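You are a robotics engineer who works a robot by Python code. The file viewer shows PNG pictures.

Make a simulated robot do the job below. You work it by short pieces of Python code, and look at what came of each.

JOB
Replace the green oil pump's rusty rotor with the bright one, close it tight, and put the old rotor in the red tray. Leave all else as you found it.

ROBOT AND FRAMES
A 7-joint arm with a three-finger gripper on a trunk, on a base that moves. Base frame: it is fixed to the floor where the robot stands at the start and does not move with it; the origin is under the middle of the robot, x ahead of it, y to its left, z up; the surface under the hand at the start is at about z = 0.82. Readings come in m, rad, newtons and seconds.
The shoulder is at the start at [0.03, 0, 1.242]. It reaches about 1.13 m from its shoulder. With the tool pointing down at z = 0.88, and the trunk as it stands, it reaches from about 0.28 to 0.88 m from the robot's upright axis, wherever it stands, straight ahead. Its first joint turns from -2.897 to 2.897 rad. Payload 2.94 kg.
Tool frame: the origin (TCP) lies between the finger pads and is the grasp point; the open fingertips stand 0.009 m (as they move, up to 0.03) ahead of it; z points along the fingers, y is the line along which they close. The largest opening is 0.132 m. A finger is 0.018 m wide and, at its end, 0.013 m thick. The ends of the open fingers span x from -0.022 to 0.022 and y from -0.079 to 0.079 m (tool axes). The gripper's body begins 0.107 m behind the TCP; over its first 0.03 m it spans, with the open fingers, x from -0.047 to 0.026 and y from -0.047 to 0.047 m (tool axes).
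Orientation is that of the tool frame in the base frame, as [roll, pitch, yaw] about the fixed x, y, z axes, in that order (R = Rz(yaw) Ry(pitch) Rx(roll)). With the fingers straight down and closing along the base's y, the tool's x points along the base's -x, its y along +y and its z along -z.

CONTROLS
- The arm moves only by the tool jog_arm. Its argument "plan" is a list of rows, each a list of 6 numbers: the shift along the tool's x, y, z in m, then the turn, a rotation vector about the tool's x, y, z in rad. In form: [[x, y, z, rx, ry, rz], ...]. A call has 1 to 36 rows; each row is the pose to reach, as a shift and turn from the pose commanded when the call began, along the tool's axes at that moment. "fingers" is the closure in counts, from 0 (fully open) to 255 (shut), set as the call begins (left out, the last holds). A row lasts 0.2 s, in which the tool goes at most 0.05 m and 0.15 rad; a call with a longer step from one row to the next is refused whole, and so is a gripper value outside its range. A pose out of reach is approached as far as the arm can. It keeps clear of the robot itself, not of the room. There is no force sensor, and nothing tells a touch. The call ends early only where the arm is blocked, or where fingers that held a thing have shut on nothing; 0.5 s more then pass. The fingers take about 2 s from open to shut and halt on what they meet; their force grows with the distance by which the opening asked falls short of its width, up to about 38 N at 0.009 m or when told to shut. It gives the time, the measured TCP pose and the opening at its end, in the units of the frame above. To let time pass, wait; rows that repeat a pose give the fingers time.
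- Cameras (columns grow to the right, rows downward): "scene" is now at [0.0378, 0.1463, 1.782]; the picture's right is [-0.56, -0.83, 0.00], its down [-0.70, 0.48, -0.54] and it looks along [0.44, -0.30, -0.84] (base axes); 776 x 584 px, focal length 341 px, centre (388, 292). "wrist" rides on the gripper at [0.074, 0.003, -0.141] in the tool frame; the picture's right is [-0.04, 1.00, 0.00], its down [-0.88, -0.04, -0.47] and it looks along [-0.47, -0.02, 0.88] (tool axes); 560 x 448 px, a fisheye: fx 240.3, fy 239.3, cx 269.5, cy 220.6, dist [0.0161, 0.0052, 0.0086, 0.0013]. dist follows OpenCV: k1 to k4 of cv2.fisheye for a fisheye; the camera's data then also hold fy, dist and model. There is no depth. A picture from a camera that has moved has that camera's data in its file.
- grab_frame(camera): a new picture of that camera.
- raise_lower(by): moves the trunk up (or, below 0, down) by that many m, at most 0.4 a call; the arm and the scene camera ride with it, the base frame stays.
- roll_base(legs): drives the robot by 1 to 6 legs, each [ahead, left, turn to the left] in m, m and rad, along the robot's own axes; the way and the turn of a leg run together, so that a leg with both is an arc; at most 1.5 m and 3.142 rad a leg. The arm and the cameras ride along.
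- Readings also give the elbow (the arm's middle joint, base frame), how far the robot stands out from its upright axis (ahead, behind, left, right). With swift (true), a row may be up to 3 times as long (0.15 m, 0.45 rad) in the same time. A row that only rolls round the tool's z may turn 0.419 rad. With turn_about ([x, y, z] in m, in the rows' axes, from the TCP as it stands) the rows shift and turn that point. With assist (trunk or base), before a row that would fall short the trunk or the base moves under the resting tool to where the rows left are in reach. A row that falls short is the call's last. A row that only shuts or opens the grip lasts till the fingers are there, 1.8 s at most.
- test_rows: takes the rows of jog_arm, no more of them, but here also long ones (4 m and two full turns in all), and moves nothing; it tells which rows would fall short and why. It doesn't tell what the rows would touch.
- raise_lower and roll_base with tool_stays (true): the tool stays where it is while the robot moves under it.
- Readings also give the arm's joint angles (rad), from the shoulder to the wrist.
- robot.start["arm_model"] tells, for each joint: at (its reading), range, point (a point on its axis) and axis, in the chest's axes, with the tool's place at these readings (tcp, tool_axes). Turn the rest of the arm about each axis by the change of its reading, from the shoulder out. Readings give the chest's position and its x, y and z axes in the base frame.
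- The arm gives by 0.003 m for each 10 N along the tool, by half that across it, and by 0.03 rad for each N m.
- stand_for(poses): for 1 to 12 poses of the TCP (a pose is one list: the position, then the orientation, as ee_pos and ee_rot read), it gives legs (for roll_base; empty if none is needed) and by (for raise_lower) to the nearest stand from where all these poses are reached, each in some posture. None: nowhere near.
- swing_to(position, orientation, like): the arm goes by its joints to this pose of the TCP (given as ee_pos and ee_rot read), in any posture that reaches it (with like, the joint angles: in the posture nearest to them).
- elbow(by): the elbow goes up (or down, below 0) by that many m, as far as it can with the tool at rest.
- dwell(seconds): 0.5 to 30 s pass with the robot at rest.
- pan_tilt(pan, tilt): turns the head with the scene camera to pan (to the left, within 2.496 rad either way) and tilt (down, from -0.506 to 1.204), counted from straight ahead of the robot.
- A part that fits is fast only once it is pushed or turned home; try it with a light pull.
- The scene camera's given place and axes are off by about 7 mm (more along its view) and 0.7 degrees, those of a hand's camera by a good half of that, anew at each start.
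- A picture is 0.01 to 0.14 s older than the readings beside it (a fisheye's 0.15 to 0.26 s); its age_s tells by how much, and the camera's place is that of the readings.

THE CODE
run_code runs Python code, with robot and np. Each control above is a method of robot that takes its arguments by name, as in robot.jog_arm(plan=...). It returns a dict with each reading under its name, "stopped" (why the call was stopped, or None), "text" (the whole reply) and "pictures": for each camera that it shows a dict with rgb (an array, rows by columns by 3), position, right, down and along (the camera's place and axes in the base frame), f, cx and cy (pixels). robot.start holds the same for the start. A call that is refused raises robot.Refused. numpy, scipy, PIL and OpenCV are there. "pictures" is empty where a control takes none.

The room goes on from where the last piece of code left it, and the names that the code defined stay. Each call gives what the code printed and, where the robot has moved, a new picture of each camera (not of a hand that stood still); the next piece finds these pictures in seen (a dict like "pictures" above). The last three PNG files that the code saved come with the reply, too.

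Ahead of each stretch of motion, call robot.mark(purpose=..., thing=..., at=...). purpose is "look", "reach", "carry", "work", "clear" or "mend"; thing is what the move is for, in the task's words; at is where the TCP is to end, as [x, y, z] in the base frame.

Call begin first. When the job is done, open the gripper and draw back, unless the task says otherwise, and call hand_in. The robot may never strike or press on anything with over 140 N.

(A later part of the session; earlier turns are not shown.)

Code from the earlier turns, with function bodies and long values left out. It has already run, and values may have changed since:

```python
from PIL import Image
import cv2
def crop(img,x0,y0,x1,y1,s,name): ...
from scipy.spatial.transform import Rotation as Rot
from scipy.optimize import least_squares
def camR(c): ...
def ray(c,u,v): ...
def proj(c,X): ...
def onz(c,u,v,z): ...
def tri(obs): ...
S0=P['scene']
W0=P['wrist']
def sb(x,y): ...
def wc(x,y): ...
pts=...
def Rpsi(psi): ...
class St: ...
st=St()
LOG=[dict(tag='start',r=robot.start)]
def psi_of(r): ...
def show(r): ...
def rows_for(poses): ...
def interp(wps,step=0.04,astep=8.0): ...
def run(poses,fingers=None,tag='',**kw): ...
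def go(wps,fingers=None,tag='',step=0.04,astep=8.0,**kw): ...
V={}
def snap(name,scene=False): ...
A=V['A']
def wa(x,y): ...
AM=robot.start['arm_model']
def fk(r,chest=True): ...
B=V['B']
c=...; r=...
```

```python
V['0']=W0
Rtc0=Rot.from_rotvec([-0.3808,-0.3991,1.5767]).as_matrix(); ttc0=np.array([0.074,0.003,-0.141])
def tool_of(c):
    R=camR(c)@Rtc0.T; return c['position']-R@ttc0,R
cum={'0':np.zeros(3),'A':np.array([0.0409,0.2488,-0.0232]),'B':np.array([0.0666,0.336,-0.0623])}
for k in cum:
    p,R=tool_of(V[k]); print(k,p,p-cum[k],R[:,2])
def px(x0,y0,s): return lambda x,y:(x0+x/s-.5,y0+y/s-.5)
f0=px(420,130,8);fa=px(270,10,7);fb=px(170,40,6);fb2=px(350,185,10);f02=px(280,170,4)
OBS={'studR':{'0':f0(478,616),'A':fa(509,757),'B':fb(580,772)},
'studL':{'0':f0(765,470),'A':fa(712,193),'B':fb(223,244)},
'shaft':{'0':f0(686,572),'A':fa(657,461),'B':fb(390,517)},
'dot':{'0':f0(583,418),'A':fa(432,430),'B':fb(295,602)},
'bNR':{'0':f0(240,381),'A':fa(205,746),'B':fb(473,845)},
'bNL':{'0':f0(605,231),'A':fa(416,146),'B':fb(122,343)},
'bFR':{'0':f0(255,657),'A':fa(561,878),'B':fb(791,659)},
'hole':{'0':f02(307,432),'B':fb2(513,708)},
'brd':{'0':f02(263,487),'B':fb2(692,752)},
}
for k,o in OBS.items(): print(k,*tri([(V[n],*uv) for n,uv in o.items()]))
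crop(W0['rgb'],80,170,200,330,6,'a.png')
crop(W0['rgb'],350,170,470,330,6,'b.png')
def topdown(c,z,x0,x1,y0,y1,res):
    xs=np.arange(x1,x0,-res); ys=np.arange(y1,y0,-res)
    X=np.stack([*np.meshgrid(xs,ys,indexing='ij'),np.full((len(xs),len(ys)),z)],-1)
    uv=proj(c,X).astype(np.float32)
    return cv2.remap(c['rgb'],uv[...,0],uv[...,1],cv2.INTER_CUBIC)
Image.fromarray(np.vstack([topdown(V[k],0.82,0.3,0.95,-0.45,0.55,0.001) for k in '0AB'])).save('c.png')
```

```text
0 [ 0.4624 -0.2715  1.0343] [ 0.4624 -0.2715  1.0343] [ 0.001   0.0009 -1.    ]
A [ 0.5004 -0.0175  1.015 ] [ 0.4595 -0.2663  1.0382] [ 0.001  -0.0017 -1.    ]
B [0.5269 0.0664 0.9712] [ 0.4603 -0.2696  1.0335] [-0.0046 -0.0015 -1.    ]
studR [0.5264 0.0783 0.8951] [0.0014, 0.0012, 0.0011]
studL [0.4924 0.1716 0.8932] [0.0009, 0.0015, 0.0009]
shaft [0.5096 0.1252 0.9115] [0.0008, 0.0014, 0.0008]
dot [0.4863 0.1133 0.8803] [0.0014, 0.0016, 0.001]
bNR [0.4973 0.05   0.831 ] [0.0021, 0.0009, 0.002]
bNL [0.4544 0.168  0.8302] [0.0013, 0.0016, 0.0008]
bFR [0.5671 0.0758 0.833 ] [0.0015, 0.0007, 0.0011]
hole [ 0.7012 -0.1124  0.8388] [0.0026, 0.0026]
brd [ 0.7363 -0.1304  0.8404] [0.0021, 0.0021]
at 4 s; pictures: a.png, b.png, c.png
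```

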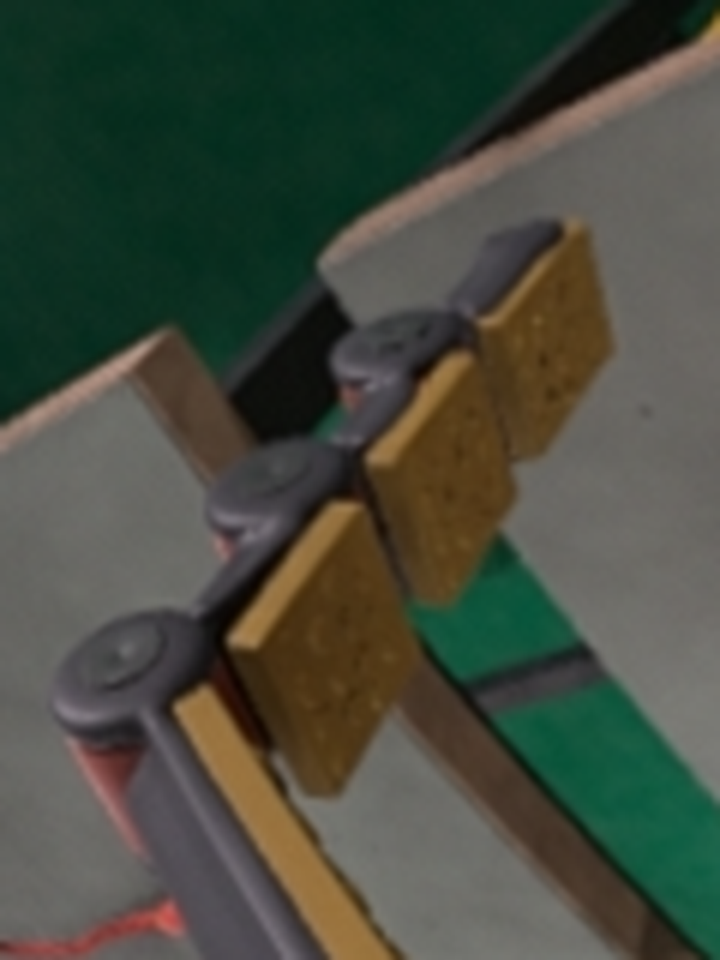

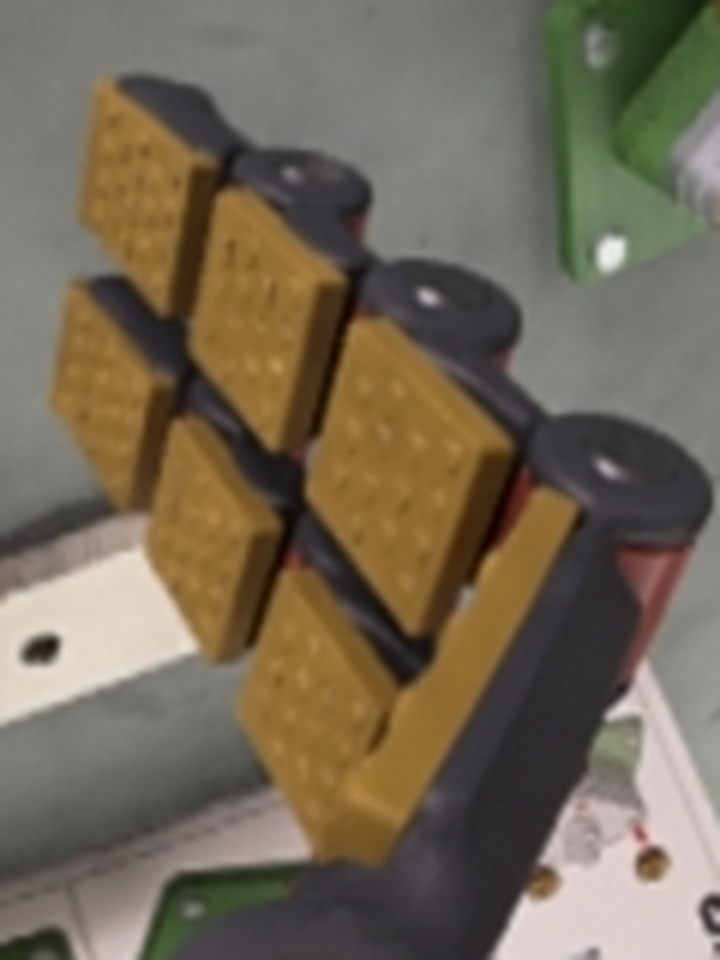

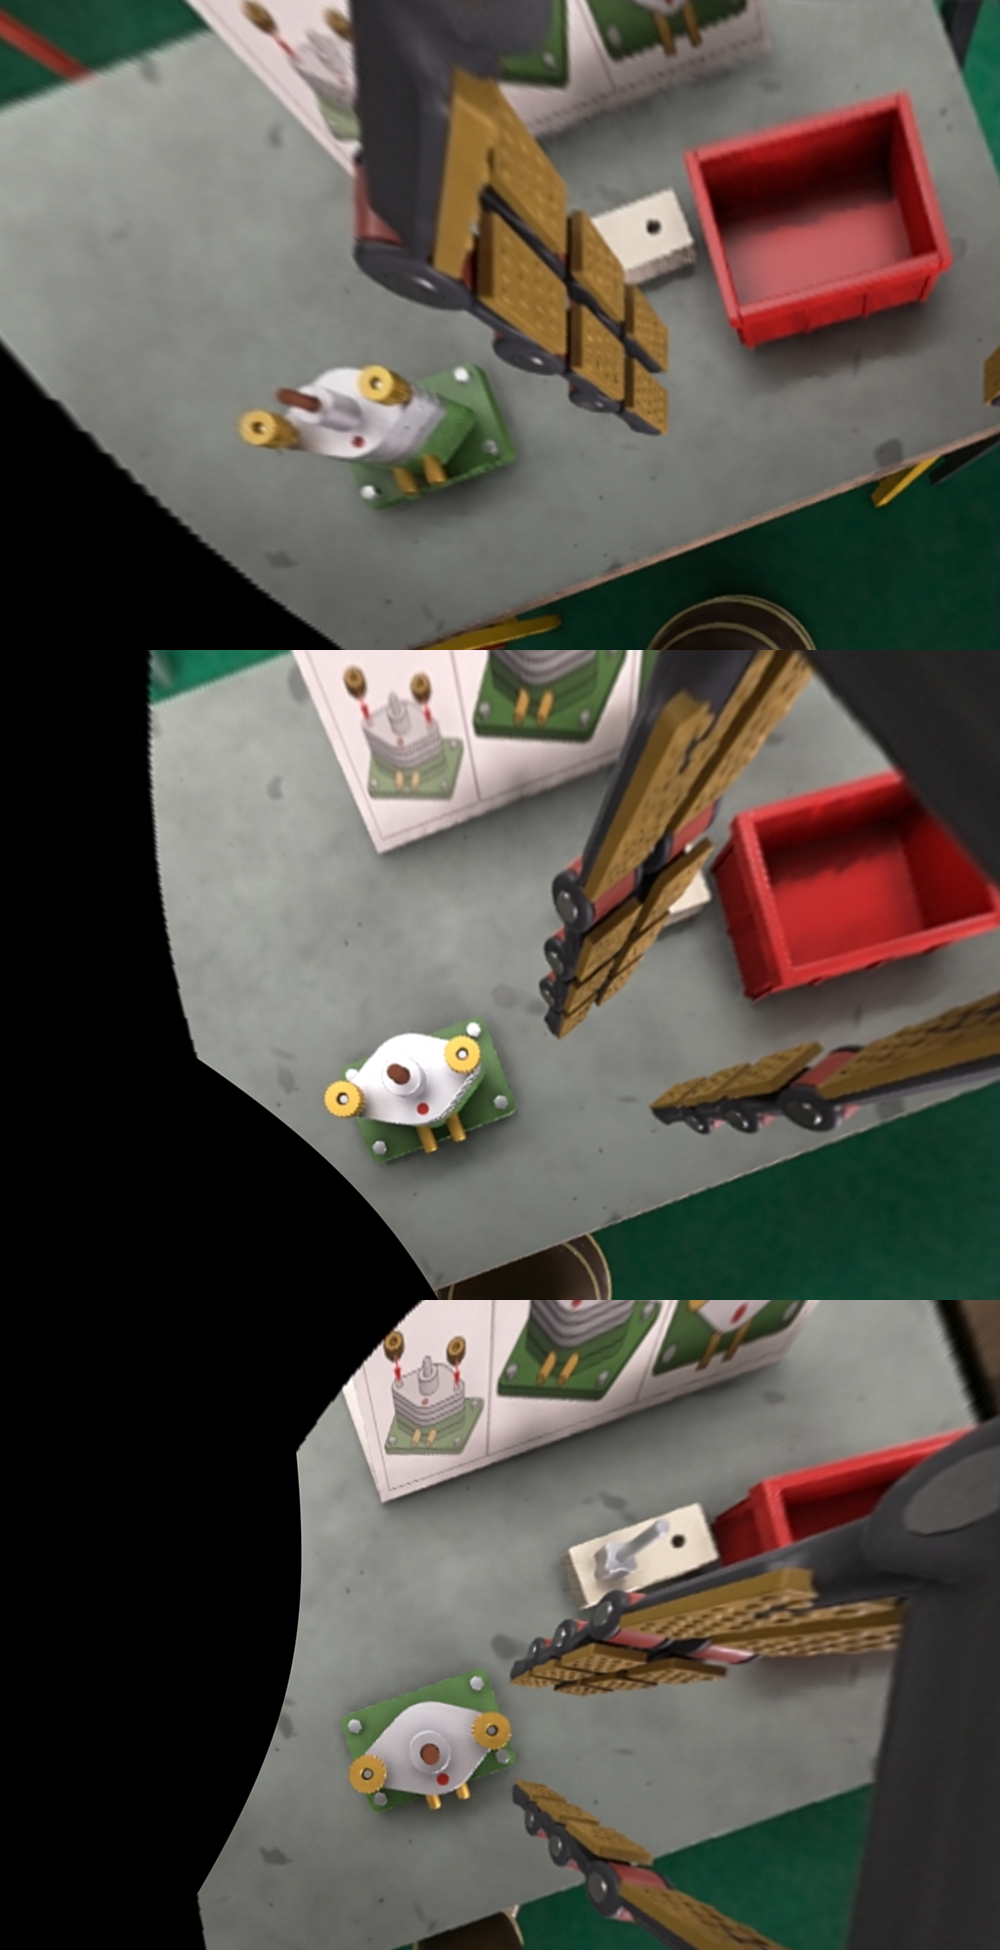

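```python
K={k:W0[k] for k in ('f','cx','cy','fy','dist','model')}
def mkcam(p,R,rgb=None): return dict(K,position=np.array(p),right=R[:,0],down=R[:,1],along=R[:,2],rgb=rgb)
CT=mkcam(ttc0,Rtc0)
fl=px(80,170,6);fr=px(350,170,6)
FT=[([0.022,0.066,0.009],fr(100,78)),([0.004,0.066,0.009],fr(79,215)),([-0.004,0.066,0.009],fr(72,282)),([-0.022,0.066,0.009],fr(51,402)),([0.009,-0.066,0.009],fl(582,220)),([-0.009,-0.066,0.009],fl(616,348))]
def onplane(c,uv,ax,val):
    o,d=ray(c,*uv); return o+d*(val-o[ax])/d[ax]
for X,uv in FT: print(X,np.array(uv),proj(CT,X),onplane(CT,uv,1,X[1]))
for uv,y in [(fr(197,165),.066),(fr(165,318),.066),(fr(222,193),.066),(fr(322,285),.066),(fr(485,450),.066),(fr(415,635),.066),(fl(497,330),-.066),(fl(538,458),-.066),(fl(250,645),-.066),(fl(335,797),-.066)]: print(onplane(CT,uv,1,y))
crop(A['rgb'],190,180,250,290,9,'a.png')
crop(A['rgb'],295,165,375,300,8,'b.png')
```

```text
[0.022, 0.066, 0.009] [366.1667 182.5   ] [364.5732 180.2989] [0.0215 0.066  0.0058]
[0.004, 0.066, 0.009] [362.6667 205.3333] [361.6921 203.9615] [0.0039 0.066  0.0069]
[-0.004, 0.066, 0.009] [361.5 216.5] [360.323  213.8717] [-0.0047  0.066   0.0061]
[-0.022, 0.066, 0.009] [358.  236.5] [357.1243 234.7414] [-0.0222  0.066   0.0067]
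[0.009, -0.066, 0.009] [176.5    206.1667] [177.5925 204.615 ] [ 0.0089 -0.066   0.0066]
[-0.009, -0.066, 0.009] [182.1667 227.5   ] [182.5788 226.3024] [-0.0093 -0.066   0.0078]
[ 0.0222  0.066  -0.0211]
[ 0.0047  0.066  -0.0199]
[ 0.0219  0.066  -0.0271]
[ 0.0227  0.066  -0.0471]
[ 0.0233  0.066  -0.0724]
[ 0.0066  0.066  -0.0722]
[ 0.0089 -0.066  -0.0202]
[-0.0076 -0.066  -0.0193]
[ 0.0108 -0.066  -0.0719]
[-0.0064 -0.066  -0.0711]
at 4 s; pictures: a.png, b.png
```

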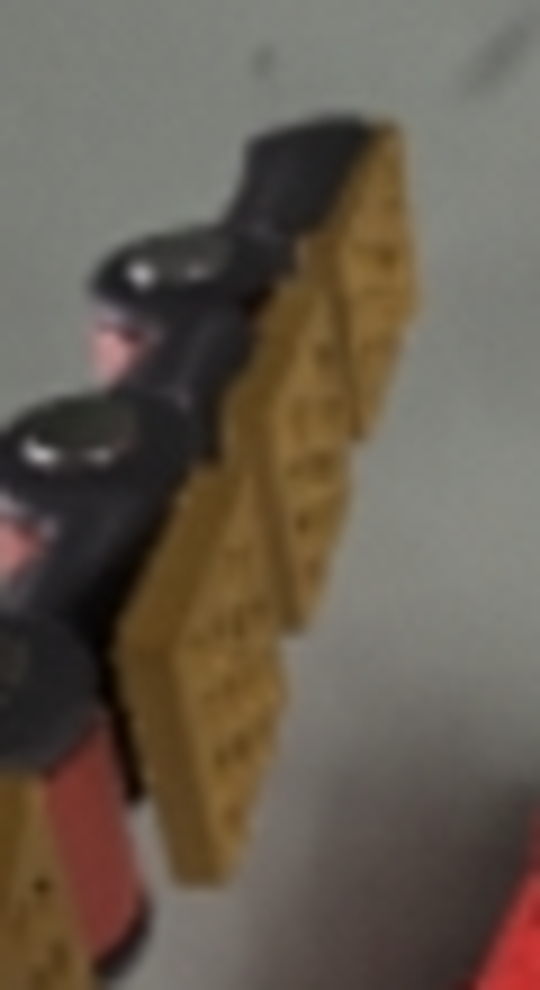

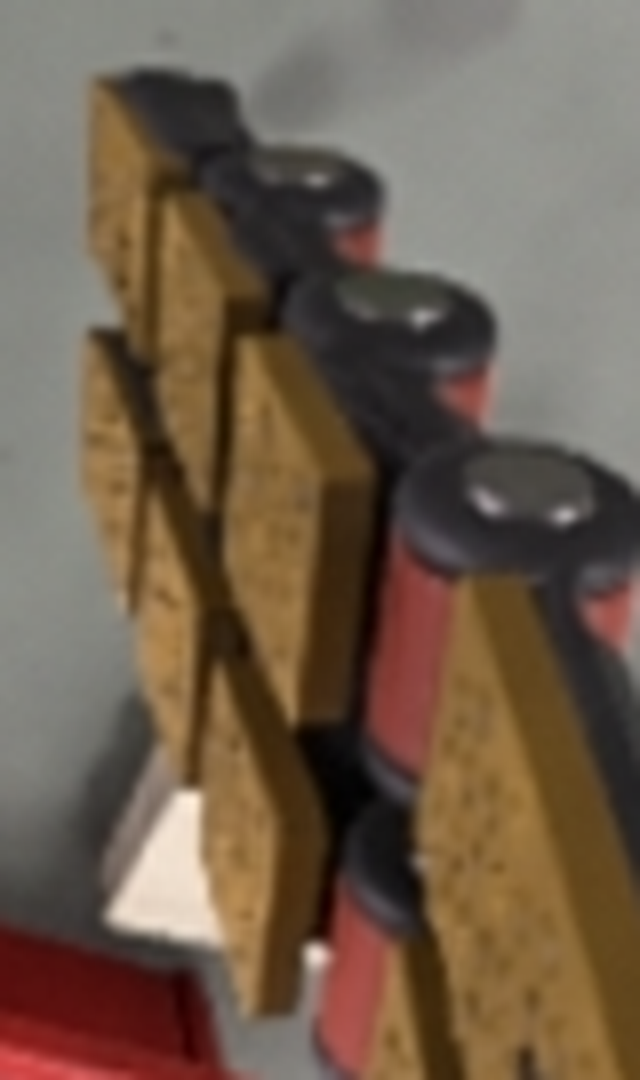

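```python
from scipy import ndimage as ndi
def gray(im): return im.astype(np.float32).mean(2)
def enh(c):
    g=gray(topdown(c,0.82,0.32,0.80,-0.2,0.45,0.0006)); d=(ndi.gaussian_filter(g,1)-ndi.gaussian_filter(g,10))
    return np.clip(128+d*10,0,255).astype(np.uint8)
Image.fromarray(enh(V['0'])).save('a.png');Image.fromarray(enh(A)).save('b.png');Image.fromarray(enh(B)).save('c.png')
ga=px(190,180,9);gb=px(295,165,8)
FT2=[([0.009,-0.027],ga(402,125)),([-0.009,-0.027],ga(420,312)),([0.022,0.027],gb(92,80)),([0.004,0.027],gb(88,245)),([-0.004,0.027],gb(87,333)),([-0.022,0.027],gb(82,485))]
for X,uv in FT2: print(X,onplane(CT,uv,0,X[0]))
```

```text
[0.009, -0.027] [ 0.009  -0.0263  0.0245]
[-0.009, -0.027] [-0.009  -0.0268  0.0257]
[0.022, 0.027] [0.022  0.0268 0.0233]
[0.004, 0.027] [0.004  0.0273 0.0279]
[-0.004, 0.027] [-0.004   0.027   0.0251]
[-0.022, 0.027] [-0.022   0.0273  0.0272]
at 4 s; pictures: a.png, b.png, c.png
```

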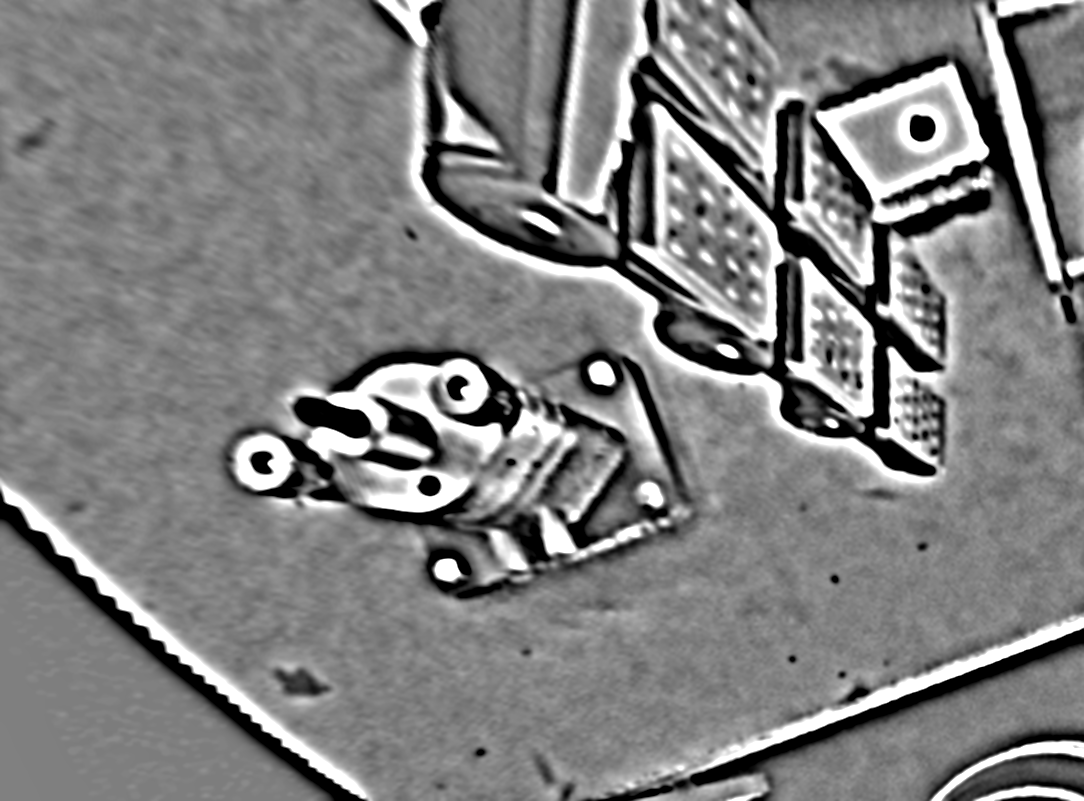

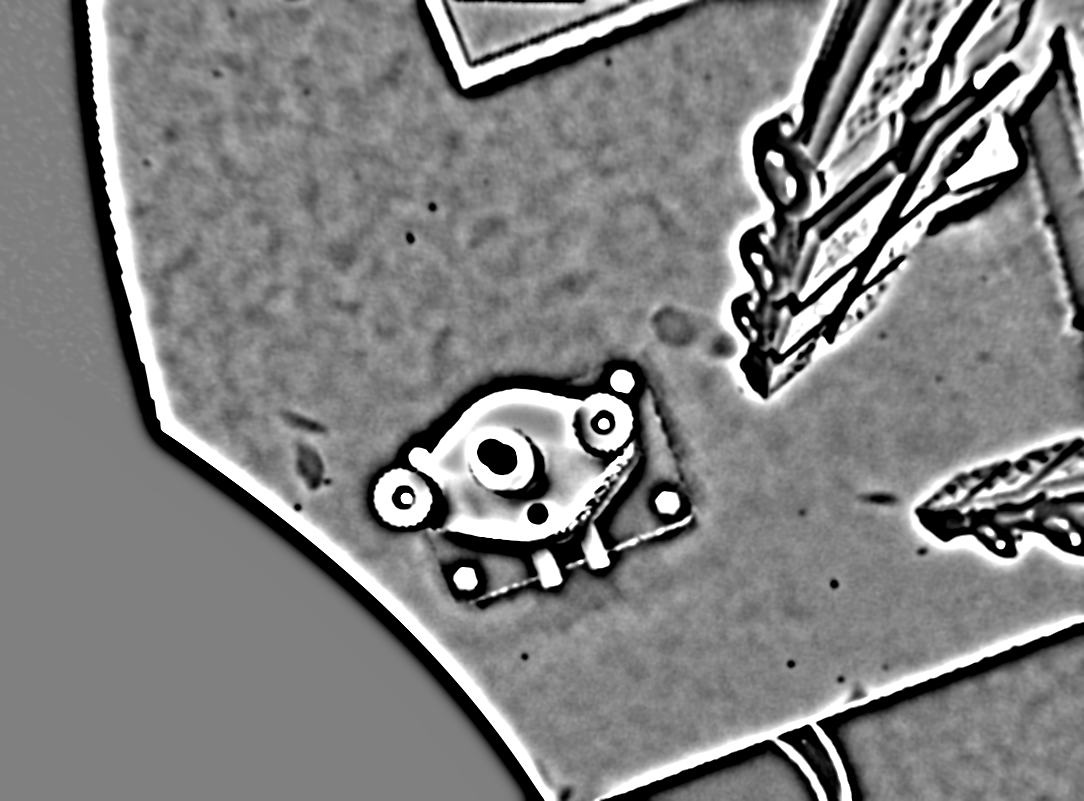

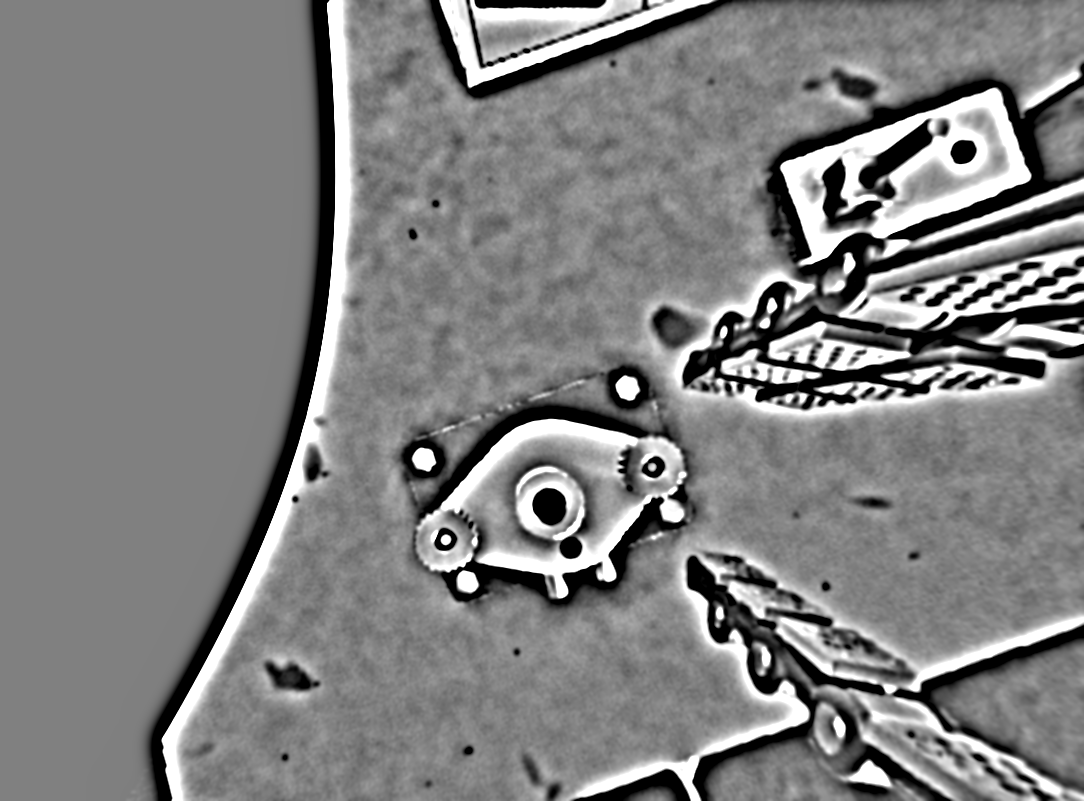

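```python
def speck(c,uv,rad=2.5):
    if '_dog' not in c:
        g=gray(c['rgb']); c['_dog']=ndi.gaussian_filter(g,0.9)-ndi.gaussian_filter(g,2.5)
    xs=np.arange(-rad,rad+.01,0.05); gx,gy=np.meshgrid(xs,xs)
    d=ndi.map_coordinates(c['_dog'],[uv[1]+gy,uv[0]+gx],order=3)
    i=np.unravel_index(d.argmin(),d.shape)
    edge=min(i[0],i[1],len(xs)-1-i[0],len(xs)-1-i[1])==0
    return (uv[0]+gx[i],uv[1]+gy[i]),(0 if edge else -d.min())
def e2w(x,y): return np.array([0.80-y*0.0006,0.45-x*0.0006,0.82])
SP={'s1':{'0':(411,234),'A':(410,238),'B':(413,234)},'s2':{'A':(432,207),'B':(436,204)},'s3':{'0':(526,652),'A':(525,657),'B':(516,652)},
's4':{'0':(480,752),'B':(468,750)},'s5':{'0':(835,579),'A':(834,584),'B':(826,586)},'s6':{'0':(922,547),'B':(914,555)},'s7':{'0':(792,659),'A':(791,664)},
's8':{'0':(803,507),'A':(803,512),'B':(796,515)},'s9':{'A':(608,62),'B':(613,64)},'s10':{'A':(298,507),'B':(295,499)},'s11':{'0':(842,675),'A':(841,679)},
's12':{'B':(285,757)},'s13':{'B':(429,784)},'s14':{'A':(706,77),'B':(711,81)}}
for k,o in SP.items():
    OBS[k]={}
    for n,xy in o.items():
        uv0=proj(V[n],e2w(*xy)); uv,s=speck(V[n],uv0); OBS[k][n]=uv; print(k,n,np.round(uv-uv0,2),round(s,1),end='; ')
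print()
OBS['bFL']={'B':fb(445,118)}
V['0']['last']=robot.start
ZG={k:'table' for k in SP}; ZG.update({k:'bolt' for k in('bNR','bNL','bFR','bFL')}); ZG.update(studR='stud',studL='stud',hole='board',brd='board')
M=dict(t=ttc0.copy(),R=Rtc0.copy()); LM={}; POSE={}
def prior(n):
    c=V[n]; p1,R1=tool_of(c); r=c['last']; R2=Rot.from_euler('xyz',r['ee_rot'])
    return (p1+np.array(r['ee_pos']))/2, Rot.concatenate([Rot.from_matrix(R1),R2]).mean().as_matrix()
def cam(n):
    p,R=POSE[n]; return mkcam(p+R@M['t'],R@M['R'],V[n]['rgb'])
def BA(views,verbose=True):
    keys=[k for k in OBS if any(n in views for n in OBS[k])]; groups=sorted(set(ZG[k] for k in keys if k in ZG))
    pr={n:prior(n) for n in views}
    X0={}
    for k in keys:
        if k in LM: X0[k]=LM[k]
        elif len(OBS[k])>1 and ZG.get(k)!='table': X0[k]=tri([(V[n],*uv) for n,uv in OBS[k].items()])[0]
        else:
            n,uv=list(OBS[k].items())[0]; X0[k]=onz(V[n],*uv,0.82)
    def unpack(x):
        t=ttc0+x[:3];Rm=Rtc0@Rot.from_rotvec(x[3:6]).as_matrix();i=7
        ps={}
        for n in views: ps[n]=(pr[n][0]+x[i:i+3],Rot.from_rotvec(x[i+3:i+6]).as_matrix()@pr[n][1]);i+=6
        Xs={}
        for k in keys: Xs[k]=X0[k]+x[i:i+3];i+=3
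        return t,Rm,ps,Xs
    byview={n:[k for k in keys if n in OBS[k]] for n in views}
    def res(x,det=False):
        t,Rm,ps,Xs=unpack(x); out=[x[:3]/0.003,x[3:6]/0.005,[(x[6])/0.003]];i=7;D={}
        for n in views:
            out+=[x[i:i+3]/0.0012,x[i+3:i+6]/0.003];i+=6
            c=mkcam(ps[n][0]+ps[n][1]@t,ps[n][1]@Rm); ks=byview[n]
            e=proj(c,np.array([Xs[k] for k in ks]))-np.array([OBS[k][n] for k in ks]); D[n]=dict(zip(ks,e))
            w=np.array([0.2 if ZG.get(k)=='table' else 0.35 for k in ks]); out.append((e/w[:,None]).ravel())
        for g in groups:
            z=np.array([Xs[k][2] for k in keys if ZG.get(k)==g]); out.append((z-z.mean())/0.0001)
        ct=mkcam(t,Rm)
        e1=np.array([proj(ct,X)-uv for X,uv in FT]); e2=np.array([proj(ct,[*X,0.028+x[6]])-uv for X,uv in FT2]); D['f']=dict(enumerate(np.vstack([e1,e2])))
        out+=[e1.ravel()/0.8,e2.ravel()/0.8]
        return D if det else np.concatenate(out)
    s=least_squares(res,np.zeros(7+6*len(views)+3*len(keys)),x_scale=0.001,loss='soft_l1',f_scale=2.5)
    t,Rm,ps,Xs=unpack(s.x); M['t']=t;M['R']=Rm;POSE.update(ps);LM.update(Xs)
    print('cost',s.cost,'mount',s.x[:6],'tipz',0.028+s.x[6])
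    D=res(s.x,True)
    for j,n in enumerate(views):
        worst=max(D[n],key=lambda k:np.abs(D[n][k]).max())
        print(n,ps[n][0],'dev',s.x[7+6*j:13+6*j],'z',ps[n][1][:,2],'n',len(D[n]),'rms',round(np.sqrt(np.mean(np.square(list(D[n].values())))),2),worst,D[n][worst].round(1))
    print('finger rms',np.sqrt(np.mean(np.square(list(D['f'].values())))))
    if verbose:
        for k in keys:
            if ZG.get(k)!='table' or k=='s1': print(k,Xs[k])
    return D
D=BA(['0','A','B'])
for n in '0AB': print(POSE[n][0]-cum[n])
```

```text
s1 0 [0.05 0.05] 4.8; s1 A [ 0.1 -0. ] 12.0; s1 B [-0.2 -0.2] 15.3; s2 A [0.1 0.1] 9.8; s2 B [ 0.25 -0.35] 11.6; s3 0 [0.  0.2] 3.8; s3 A [ 0.45 -0.05] 9.3; s3 B [0.2 0.1] 8.0; s4 0 [ 0.05 -0.05] 8.1; s4 B [-0.   0.2] 12.8; s5 0 [0.1 0.1] 9.6; s5 A [0.2 0. ] 13.6; s5 B [-0.05 -0.25] 12.3; s6 0 [0.  0.3] 7.2; s6 B [-0.2 -0.1] 6.8; s7 0 [0.  0.1] 7.3; s7 A [ 0.2  -0.05] 11.5; s8 0 [ 0.1  -0.15] 3.2; s8 A [ 0.25 -0.4 ] 4.5; s8 B [ 0.15 -0.2 ] 3.9; s9 A [2.5 2.5] 0; s9 B [ 0.25 -0.2 ] 4.9; s10 A [ 0.2  -0.25] 12.5; s10 B [ 0.15 -0.3 ] 15.8; s11 0 [0.  0.3] 6.4; s11 A [ 0.15 -0.2 ] 7.4; s12 B [-0.05 -0.2 ] 8.0; s13 B [ 0.05 -0.55] 4.5; s14 A [-0.3   0.25] 2.5; s14 B [-0.1 -0.1] 3.4; 
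cost 65.93760371596106 mount [-0.0001 -0.0005  0.0017  0.0037  0.002  -0.0038] tipz 0.02889360038475731
0 [ 0.4618 -0.27    1.0344] dev [-0.0015  0.0001  0.0007 -0.0009  0.0004 -0.0027] z [ 0.0001  0.0008 -1.    ] n 17 rms 0.19 shaft [-0.4  0.4]
A [ 0.5018 -0.0165  1.0136] dev [ 0.0009  0.0009 -0.0009  0.0004  0.0014 -0.002 ] z [-0.0004 -0.0014 -1.    ] n 17 rms 0.31 s9 [-1.4 -1. ]
B [0.5266 0.0655 0.9725] dev [ 0.0005 -0.001   0.0002 -0.0002 -0.0017  0.0202] z [-0.0035 -0.002  -1.    ] n 22 rms 0.26 s9 [ 1.6 -0. ]
finger rms 0.4627751703883072
studR [0.5253 0.0789 0.8936]
studL [0.4905 0.1708 0.8936]
shaft [0.5082 0.1252 0.9106]
dot [0.4848 0.1132 0.8798]
bNR [0.4963 0.0507 0.8307]
bNL [0.4525 0.1671 0.8307]
bFR [0.566  0.0772 0.8307]
hole [ 0.7041 -0.1094  0.8346]
brd [ 0.7409 -0.1274  0.8346]
s1 [0.6572 0.2064 0.8167]
bFL [0.5218 0.1934 0.8307]
[ 0.4618 -0.27    1.0344]
[ 0.4609 -0.2653  1.0368]
[ 0.46   -0.2705  1.0348]
at 4 s; pictures: none, as the robot has not moved
```

```python
c=snap('B2')
for k in SP:
    if 'B' in OBS[k]:
        uv,s=speck(c,OBS[k]['B'],4); print(k,np.round(np.array(uv)-OBS[k]['B'],2),round(s,1))
print(c['position'],B['position'],c['right'],B['right'],c['age_s'],B['age_s'])
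```

```text
s1 [ 0. -0.] 15.2
s2 [ 0. -0.] 11.4
s3 [ 0.05 -0.  ] 7.8
s4 [-0.    0.05] 12.4
s5 [-0.05  0.05] 12.2
s6 [-0.05 -0.1 ] 6.4
s8 [ 0.1  -0.15] 3.4
s9 [ 4. -4.] 0
s10 [-0.05  0.05] 15.4
s12 [ 0.1  -0.05] 7.6
s13 [0.05 0.2 ] 4.2
s14 [ 0.   -0.05] 3.4
[0.5434 0.1389 1.112 ] [0.5434 0.1389 1.112 ] [ 0.9764 -0.2159 -0.0053] [ 0.9764 -0.2159 -0.0053] 0.187 0.187
at 4 s; pictures: none, as the robot has not moved
```

```python
del OBS['s9']; LM.pop('s9',None)
import inspect
WEAK={'B':4.0}
def BA(views,verbose=True):
    keys=[k for k in OBS if any(n in views for n in OBS[k])]; groups=sorted(set(ZG[k] for k in keys if k in ZG))
    pr={n:prior(n) for n in views}
    X0={}
    for k in keys:
        if k in LM: X0[k]=LM[k]
        elif len(OBS[k])>1 and ZG.get(k)!='table': X0[k]=tri([(V[n],*uv) for n,uv in OBS[k].items()])[0]
        else:
            n,uv=list(OBS[k].items())[0]; X0[k]=onz(V[n],*uv,0.82)
    XA=np.array([X0[k] for k in keys]); nv=len(views)
    idx={n:[i for i,k in enumerate(keys) if n in OBS[k]] for n in views}
    ob={n:np.array([OBS[keys[i]][n] for i in idx[n]]) for n in views}
    ww={n:np.array([0.2 if ZG.get(keys[i])=='table' else 0.35 for i in idx[n]]) for n in views}
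    gi={g:[i for i,k in enumerate(keys) if ZG.get(k)==g] for g in groups}
    F1=np.array([X for X,uv in FT]);F1u=np.array([uv for X,uv in FT]);F2=np.array([[*X,0.028] for X,uv in FT2]);F2u=np.array([uv for X,uv in FT2])
    def unpack(x):
        t=ttc0+x[:3];Rm=Rtc0@Rot.from_rotvec(x[3:6]).as_matrix()
        xv=x[7:7+6*nv].reshape(nv,6); Rs=Rot.from_rotvec(xv[:,3:].copy()).as_matrix()
        ps={n:(pr[n][0]+xv[j,:3],Rs[j]@pr[n][1]) for j,n in enumerate(views)}
        return t,Rm,ps,XA+x[7+6*nv:].reshape(-1,3)
    def res(x,det=False):
        t,Rm,ps,Xs=unpack(x); out=[x[:3]/0.003,x[3:6]/0.005,[(x[6])/0.003]];i=7;D={}
        for n in views:
            k=WEAK.get(n,1.); out+=[x[i:i+3]/0.0012/k,x[i+3:i+5]/0.003,x[i+5:i+6]/0.003/k**2];i+=6
            c=mkcam(ps[n][0]+ps[n][1]@t,ps[n][1]@Rm)
            e=proj(c,Xs[idx[n]])-ob[n]
            if det: D[n]=dict(zip([keys[j] for j in idx[n]],e))
            out.append((e/ww[n][:,None]).ravel())
        for g in groups:
            z=Xs[gi[g],2]; out.append((z-z.mean())/0.0001)
        ct=mkcam(t,Rm)
        e1=proj(ct,F1)-F1u; e2=proj(ct,F2+[0,0,x[6]])-F2u; D['f']=np.vstack([e1,e2])
        out+=[e1.ravel()/0.8,e2.ravel()/0.8]
        return D if det else np.concatenate(out)
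    s=least_squares(res,np.zeros(7+6*nv+3*len(keys)),x_scale=0.001,loss='soft_l1',f_scale=2.5,max_nfev=25)
    t,Rm,ps,Xs=unpack(s.x); M['t']=t;M['R']=Rm;POSE.update(ps);LM.update(dict(zip(keys,Xs)))
    print('cost',round(s.cost,1),'mount',s.x[:6],'tipz',round(0.028+s.x[6],4))
    D=res(s.x,True)
    for j,n in enumerate(views):
        worst=max(D[n],key=lambda k:np.abs(D[n][k]).max())
        print(n,ps[n][0],'dev',s.x[7+6*j:13+6*j],'z',ps[n][1][:2,2],'n',len(D[n]),'rms',round(np.sqrt(np.mean(np.square(list(D[n].values())))),2),worst,D[n][worst].round(1))
    print('finger rms',np.sqrt(np.mean(np.square(D['f']))))
    if verbose:
        for k in keys:
            if ZG.get(k)!='table' or k=='s1': print(k,LM[k])
    return D
D=BA(['0','A','B'])
def circ(cx,cy,z,r,n=60):
    a=np.linspace(0,2*np.pi,n); return np.stack([cx+r*np.cos(a),cy+r*np.sin(a),np.full(n,z)],1)
def overlay(c,curves,box,s,name=None,dots=True,gain=1.):
    x0,y0,x1,y1=box
    im=np.array(Image.fromarray(c['rgb']).crop(box).resize(((x1-x0)*s,(y1-y0)*s),Image.BICUBIC))
    if gain!=1: im=np.clip(255*(im/255.)**(1/gain),0,255).astype(np.uint8)
    cols=[(0,255,255),(255,0,255),(0,0,255),(0,255,0),(255,0,0)]
    for j,X in enumerate(curves):
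        uv=(proj(c,np.atleast_2d(X))+.5-[x0,y0])*s-.5
        for u in uv: cv2.circle(im,(int(round(u[0])),int(round(u[1]))),1,cols[j%5],-1)
    if name: Image.fromarray(im).save(name)
    return im
sR,sL,sh=LM['studR'],LM['studL'],LM['shaft']; zc=LM['dot'][2]
cv=[circ(*sR[:2],zc+0.016,0.015),circ(*sR[:2],zc,0.015),circ(*sL[:2],zc+0.016,0.015),circ(*sh[:2],zc+0.018,0.015),circ(*sh[:2],zc,0.015),circ(*sh,0.006,24)]
_=overlay(cam('0'),cv,(450,160,535,225),12,'a.png');_=overlay(cam('A'),cv,(305,20,395,140),9,'b.png');_=overlay(cam('B'),cv,(185,60,290,190),8,'c.png')
```

```text
cost 14.1 mount [ 0.0002 -0.0004  0.0019  0.0016  0.0013 -0.0027] tipz 0.0288
0 [ 0.4625 -0.27    1.0343] dev [-0.0008  0.0002  0.0005 -0.0009  0.0012 -0.    ] z [-0.0007  0.0009] n 17 rms 0.18 shaft [-0.5  0.4]
A [ 0.5016 -0.0173  1.014 ] dev [ 0.0008 -0.     -0.0006 -0.0006 -0.0002  0.0013] z [ 0.0012 -0.0024] n 16 rms 0.1 bNL [-0.4 -0. ]
B [0.5266 0.064  0.9725] dev [ 0.0004 -0.0026  0.0002  0.     -0.0011  0.024 ] z [-0.0041 -0.0018] n 21 rms 0.1 brd [-0.3 -0.3]
finger rms 0.4514132445798008
studR [0.5251 0.0776 0.8946]
studL [0.4903 0.169  0.8945]
shaft [0.508  0.1236 0.9114]
dot [0.4848 0.1116 0.8808]
bNR [0.4963 0.0493 0.8321]
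bNL [0.4525 0.165  0.8321]
bFR [0.5657 0.0758 0.8321]
hole [ 0.7037 -0.1097  0.8359]
brd [ 0.7403 -0.1275  0.8359]
s1 [0.656  0.2045 0.8183]
bFL [0.5214 0.1913 0.8321]
at 4 s; pictures: a.png, b.png, c.png
```

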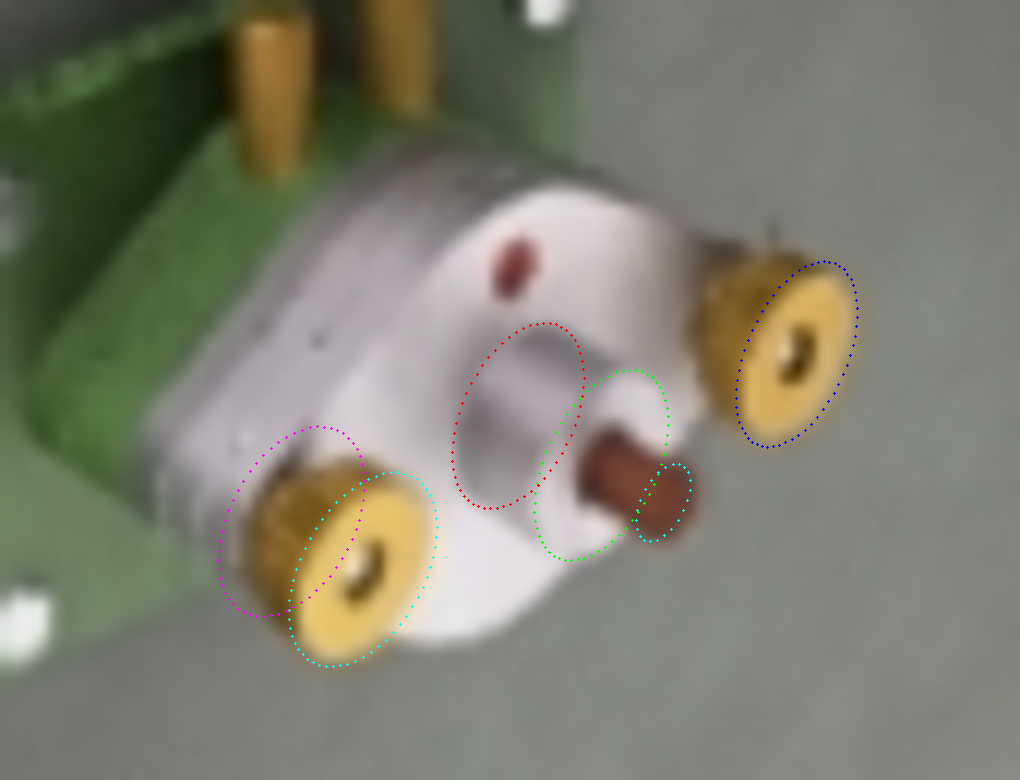

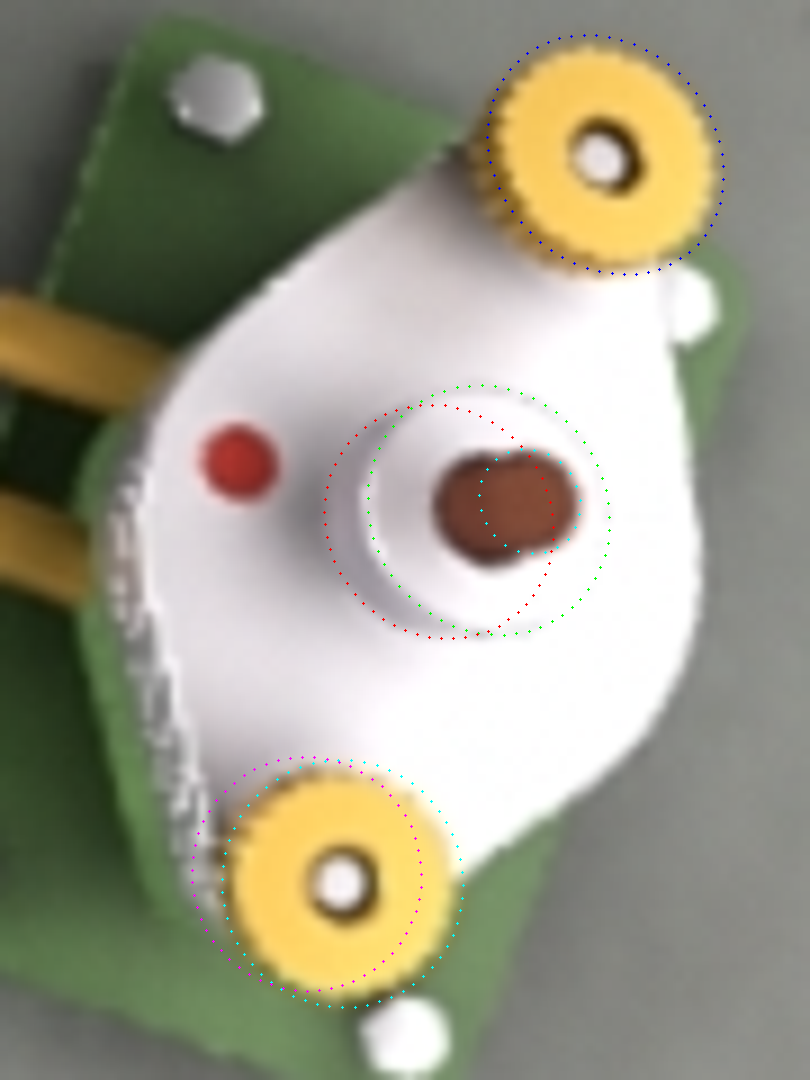

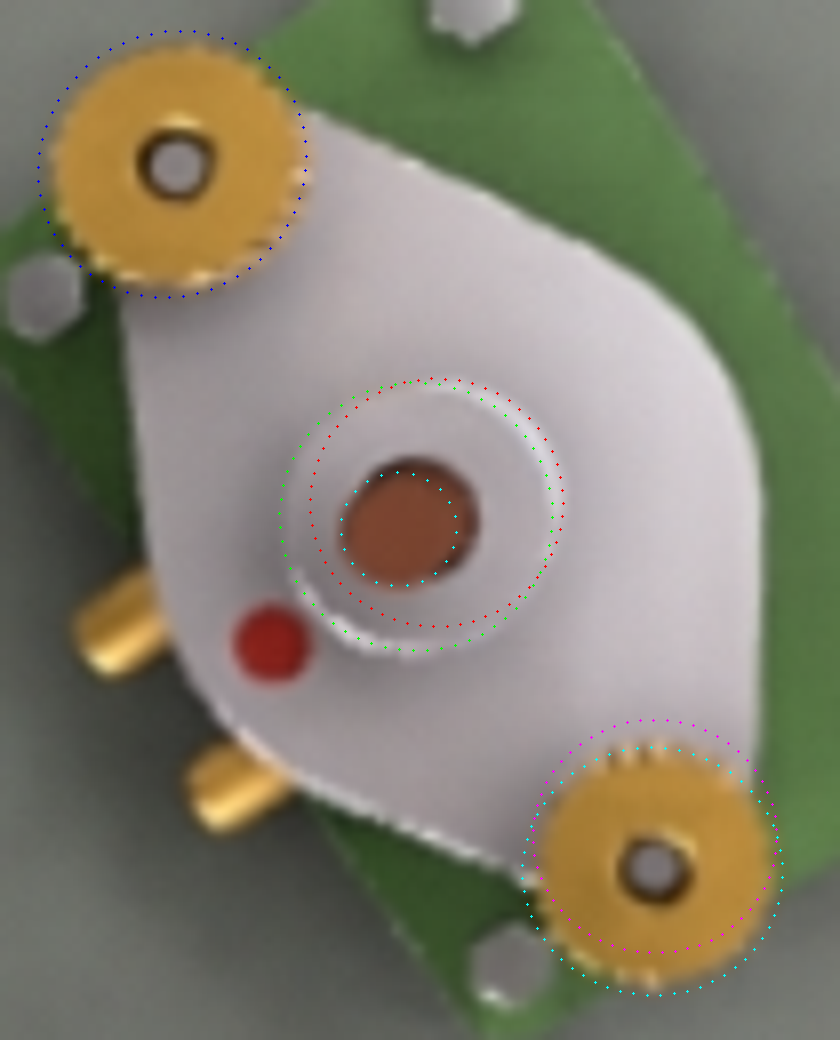

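```python
def ease(poses):
    p1,a1=poses[-1]; p0,a0=poses[-2] if len(poses)>1 else (st.p,st.psi)
    d=np.linalg.norm(p1-p0); da=abs(a1-a0)
    fr=[0.7,0.97] if (d>0.012 or da>10) else [0.9] if (d>0.0012 or da>1) else []
    return poses[:-1]+[(p0+(p1-p0)*f,a0+(a1-a0)*f) for f in fr]+[poses[-1]]
def go(wps,fingers=None,tag='',step=0.04,astep=8.2,eased=True,**kw):
    ps=interp(wps,step,astep)
    return run(ease(ps) if eased else ps,fingers,tag,**kw)
def cnt(w): return int(round(255*(1-w/0.132)))
def blob(c,X,kind,r):
    res=0.0002;h=r*1.7
    im=topdown(c,X[2],X[0]-h,X[0]+h,X[1]-h,X[1]+h,res).astype(float)+1
    if kind=='bolt': f=-(im[...,1]-(im[...,0]+im[...,2])/2)/im.mean(2); m=f>-0.13; bg=f<-0.2
    else: f=(im[...,0]-im[...,1])/im.mean(2); m=f>0.55; bg=(f<0.25)&(im.mean(2)>90)
    lab,n=ndi.label(m); i=lab[lab.shape[0]//2,lab.shape[1]//2]
    if i==0: return None
    m=lab==i; a=m.sum()*res**2/(np.pi*r*r)
    if m[0].any() or m[-1].any() or m[:,0].any() or m[:,-1].any() or not 0.6<a<1.5: return None
    ring=ndi.binary_dilation(m,iterations=10)&~ndi.binary_dilation(m,iterations=7)
    if bg[ring].mean()<0.9: return None
    cy,cx=ndi.center_of_mass(m); return tuple(proj(c,[X[0]+h-cy*res,X[1]+h-cx*res,X[2]]))
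def pnp(n,obs,k=1.):
    p0,R0=prior(n); ks=list(obs); X=np.array([LM[q] for q in ks]);U=np.array([obs[q] for q in ks]); w=np.array([0.2 if ZG.get(q)=='table' else 0.4 for q in ks])
    def f(x,det=False):
        p=p0+x[:3];R=Rot.from_rotvec(x[3:]).as_matrix()@R0
        e=proj(mkcam(p+R@M['t'],R@M['R']),X)-U
        if det: return p,R,dict(zip(ks,e))
        return np.concatenate([x[:3]/0.0012/k,x[3:]/0.003/k,(e/w[:,None]).ravel()])
    s=least_squares(f,np.zeros(6),x_scale=0.001,loss='soft_l1',f_scale=2); return (*f(s.x,True),s.x)
USEDOT=[True]
def locate(n,extra=None,quiet=False):
    c=V[n]; POSE[n]=prior(n); obs={}
    for rad,thr in ((3.5,5),(1.2,2.5)):
        cc=cam(n); obs=dict(extra or {})
        for k in LM:
            if ZG.get(k)!='table': continue
            uv=proj(cc,LM[k]); u,v=int(round(uv[0])),int(round(uv[1]))
            if not(7<u<552 and 7<v<440): continue
            pa=c['rgb'][v-6:v+7,u-6:u+7].astype(float); ring=np.concatenate([pa[0],pa[-1],pa[:,0],pa[:,-1]])
            if ring.mean(1).std()>7 or ring.mean()<60 or np.abs(ring[:,0]-ring[:,2]).max()>20 or (ring[:,1]-ring[:,2]).mean()<0: continue
            q,s=speck(c,uv,rad)
            if s>thr: obs[k]=q
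        if USEDOT[0]:
            q=blob(cc,LM['dot'],'dot',0.005)
            if q: obs['dot']=q
        if not obs: print('no landmarks'); return POSE[n]
        p,R,e,x=pnp(n,obs); POSE[n]=(p,R)
    obs={k:v for k,v in obs.items() if np.abs(e[k]).max()<1.0}
    for k,v in obs.items(): OBS[k][n]=v
    psi=np.degrees(np.arctan2(R[1,1],R[0,1]))-90; psi=c['cmd'][1]+(psi-c['cmd'][1]+180)%360-180
    if not quiet: print(n,'at',p,'psi',round(psi,2),'z',R[:2,2],'| dev',x,'| -cmd',p-c['cmd'][0],'n',len(obs),'rms',round(np.sqrt(np.mean(np.square(list(e.values())))),2),list(obs))
    return p,R
robot.mark(purpose='reach',thing="the pump cover's right nut",at=[0.525,0.078,0.915])
st.p=np.array([0.5264,0.0665,0.972])
r=go([([0.525,0.0776,0.945],-158)],fingers=cnt(0.035),tag='C')
snap('C',True); locate('C')
```

```text
3 C t 6.7 pos [0.5252, 0.0792, 0.946] rot [3.136, -0.001, 0.384] w 0.0352 q [-0.157, 0.323, 0.555, 1.785, -0.009, 0.471, 2.923] stopped None | cmd [0.525  0.0776 0.945 ] -158.0
C at [0.5282 0.078  0.9467] psi -158.09 z [ 0.0049 -0.0062] | dev [ 0.002  -0.0009  0.0006 -0.0012 -0.0029 -0.0002] | -cmd [0.0032 0.0004 0.0017] n 8 rms 0.11 ['s1', 's2', 's4', 's6', 's10', 's12', 's13', 's14']
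at 7 s; pictures: scene, wrist
```

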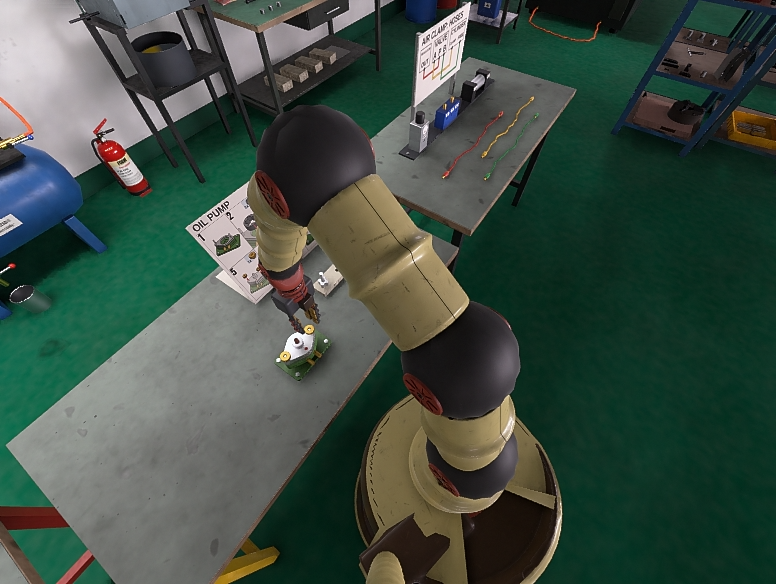

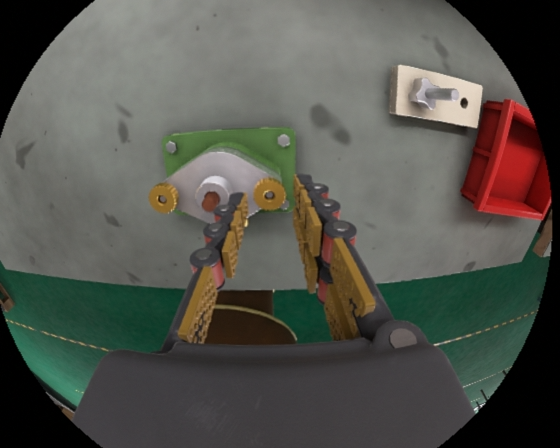

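```python
def pumpcurves():
    sR,sL,sh=LM['studR'],LM['studL'],LM['shaft']; zc=LM['dot'][2]
    return [np.vstack([circ(*sR[:2],zc+0.016,0.0145),circ(*sL[:2],zc+0.016,0.0145)]),np.array([LM[k] for k in LM]),circ(*sh[:2],zc+0.018,0.015),circ(*sh,0.006,24)]
_=overlay(cam('C'),pumpcurves(),(140,120,320,240),6,'a.png')
_=overlay(cam('C'),pumpcurves(),(380,55,490,135),9,'b.png')
```

```text
at 7 s; pictures: a.png, b.png
```

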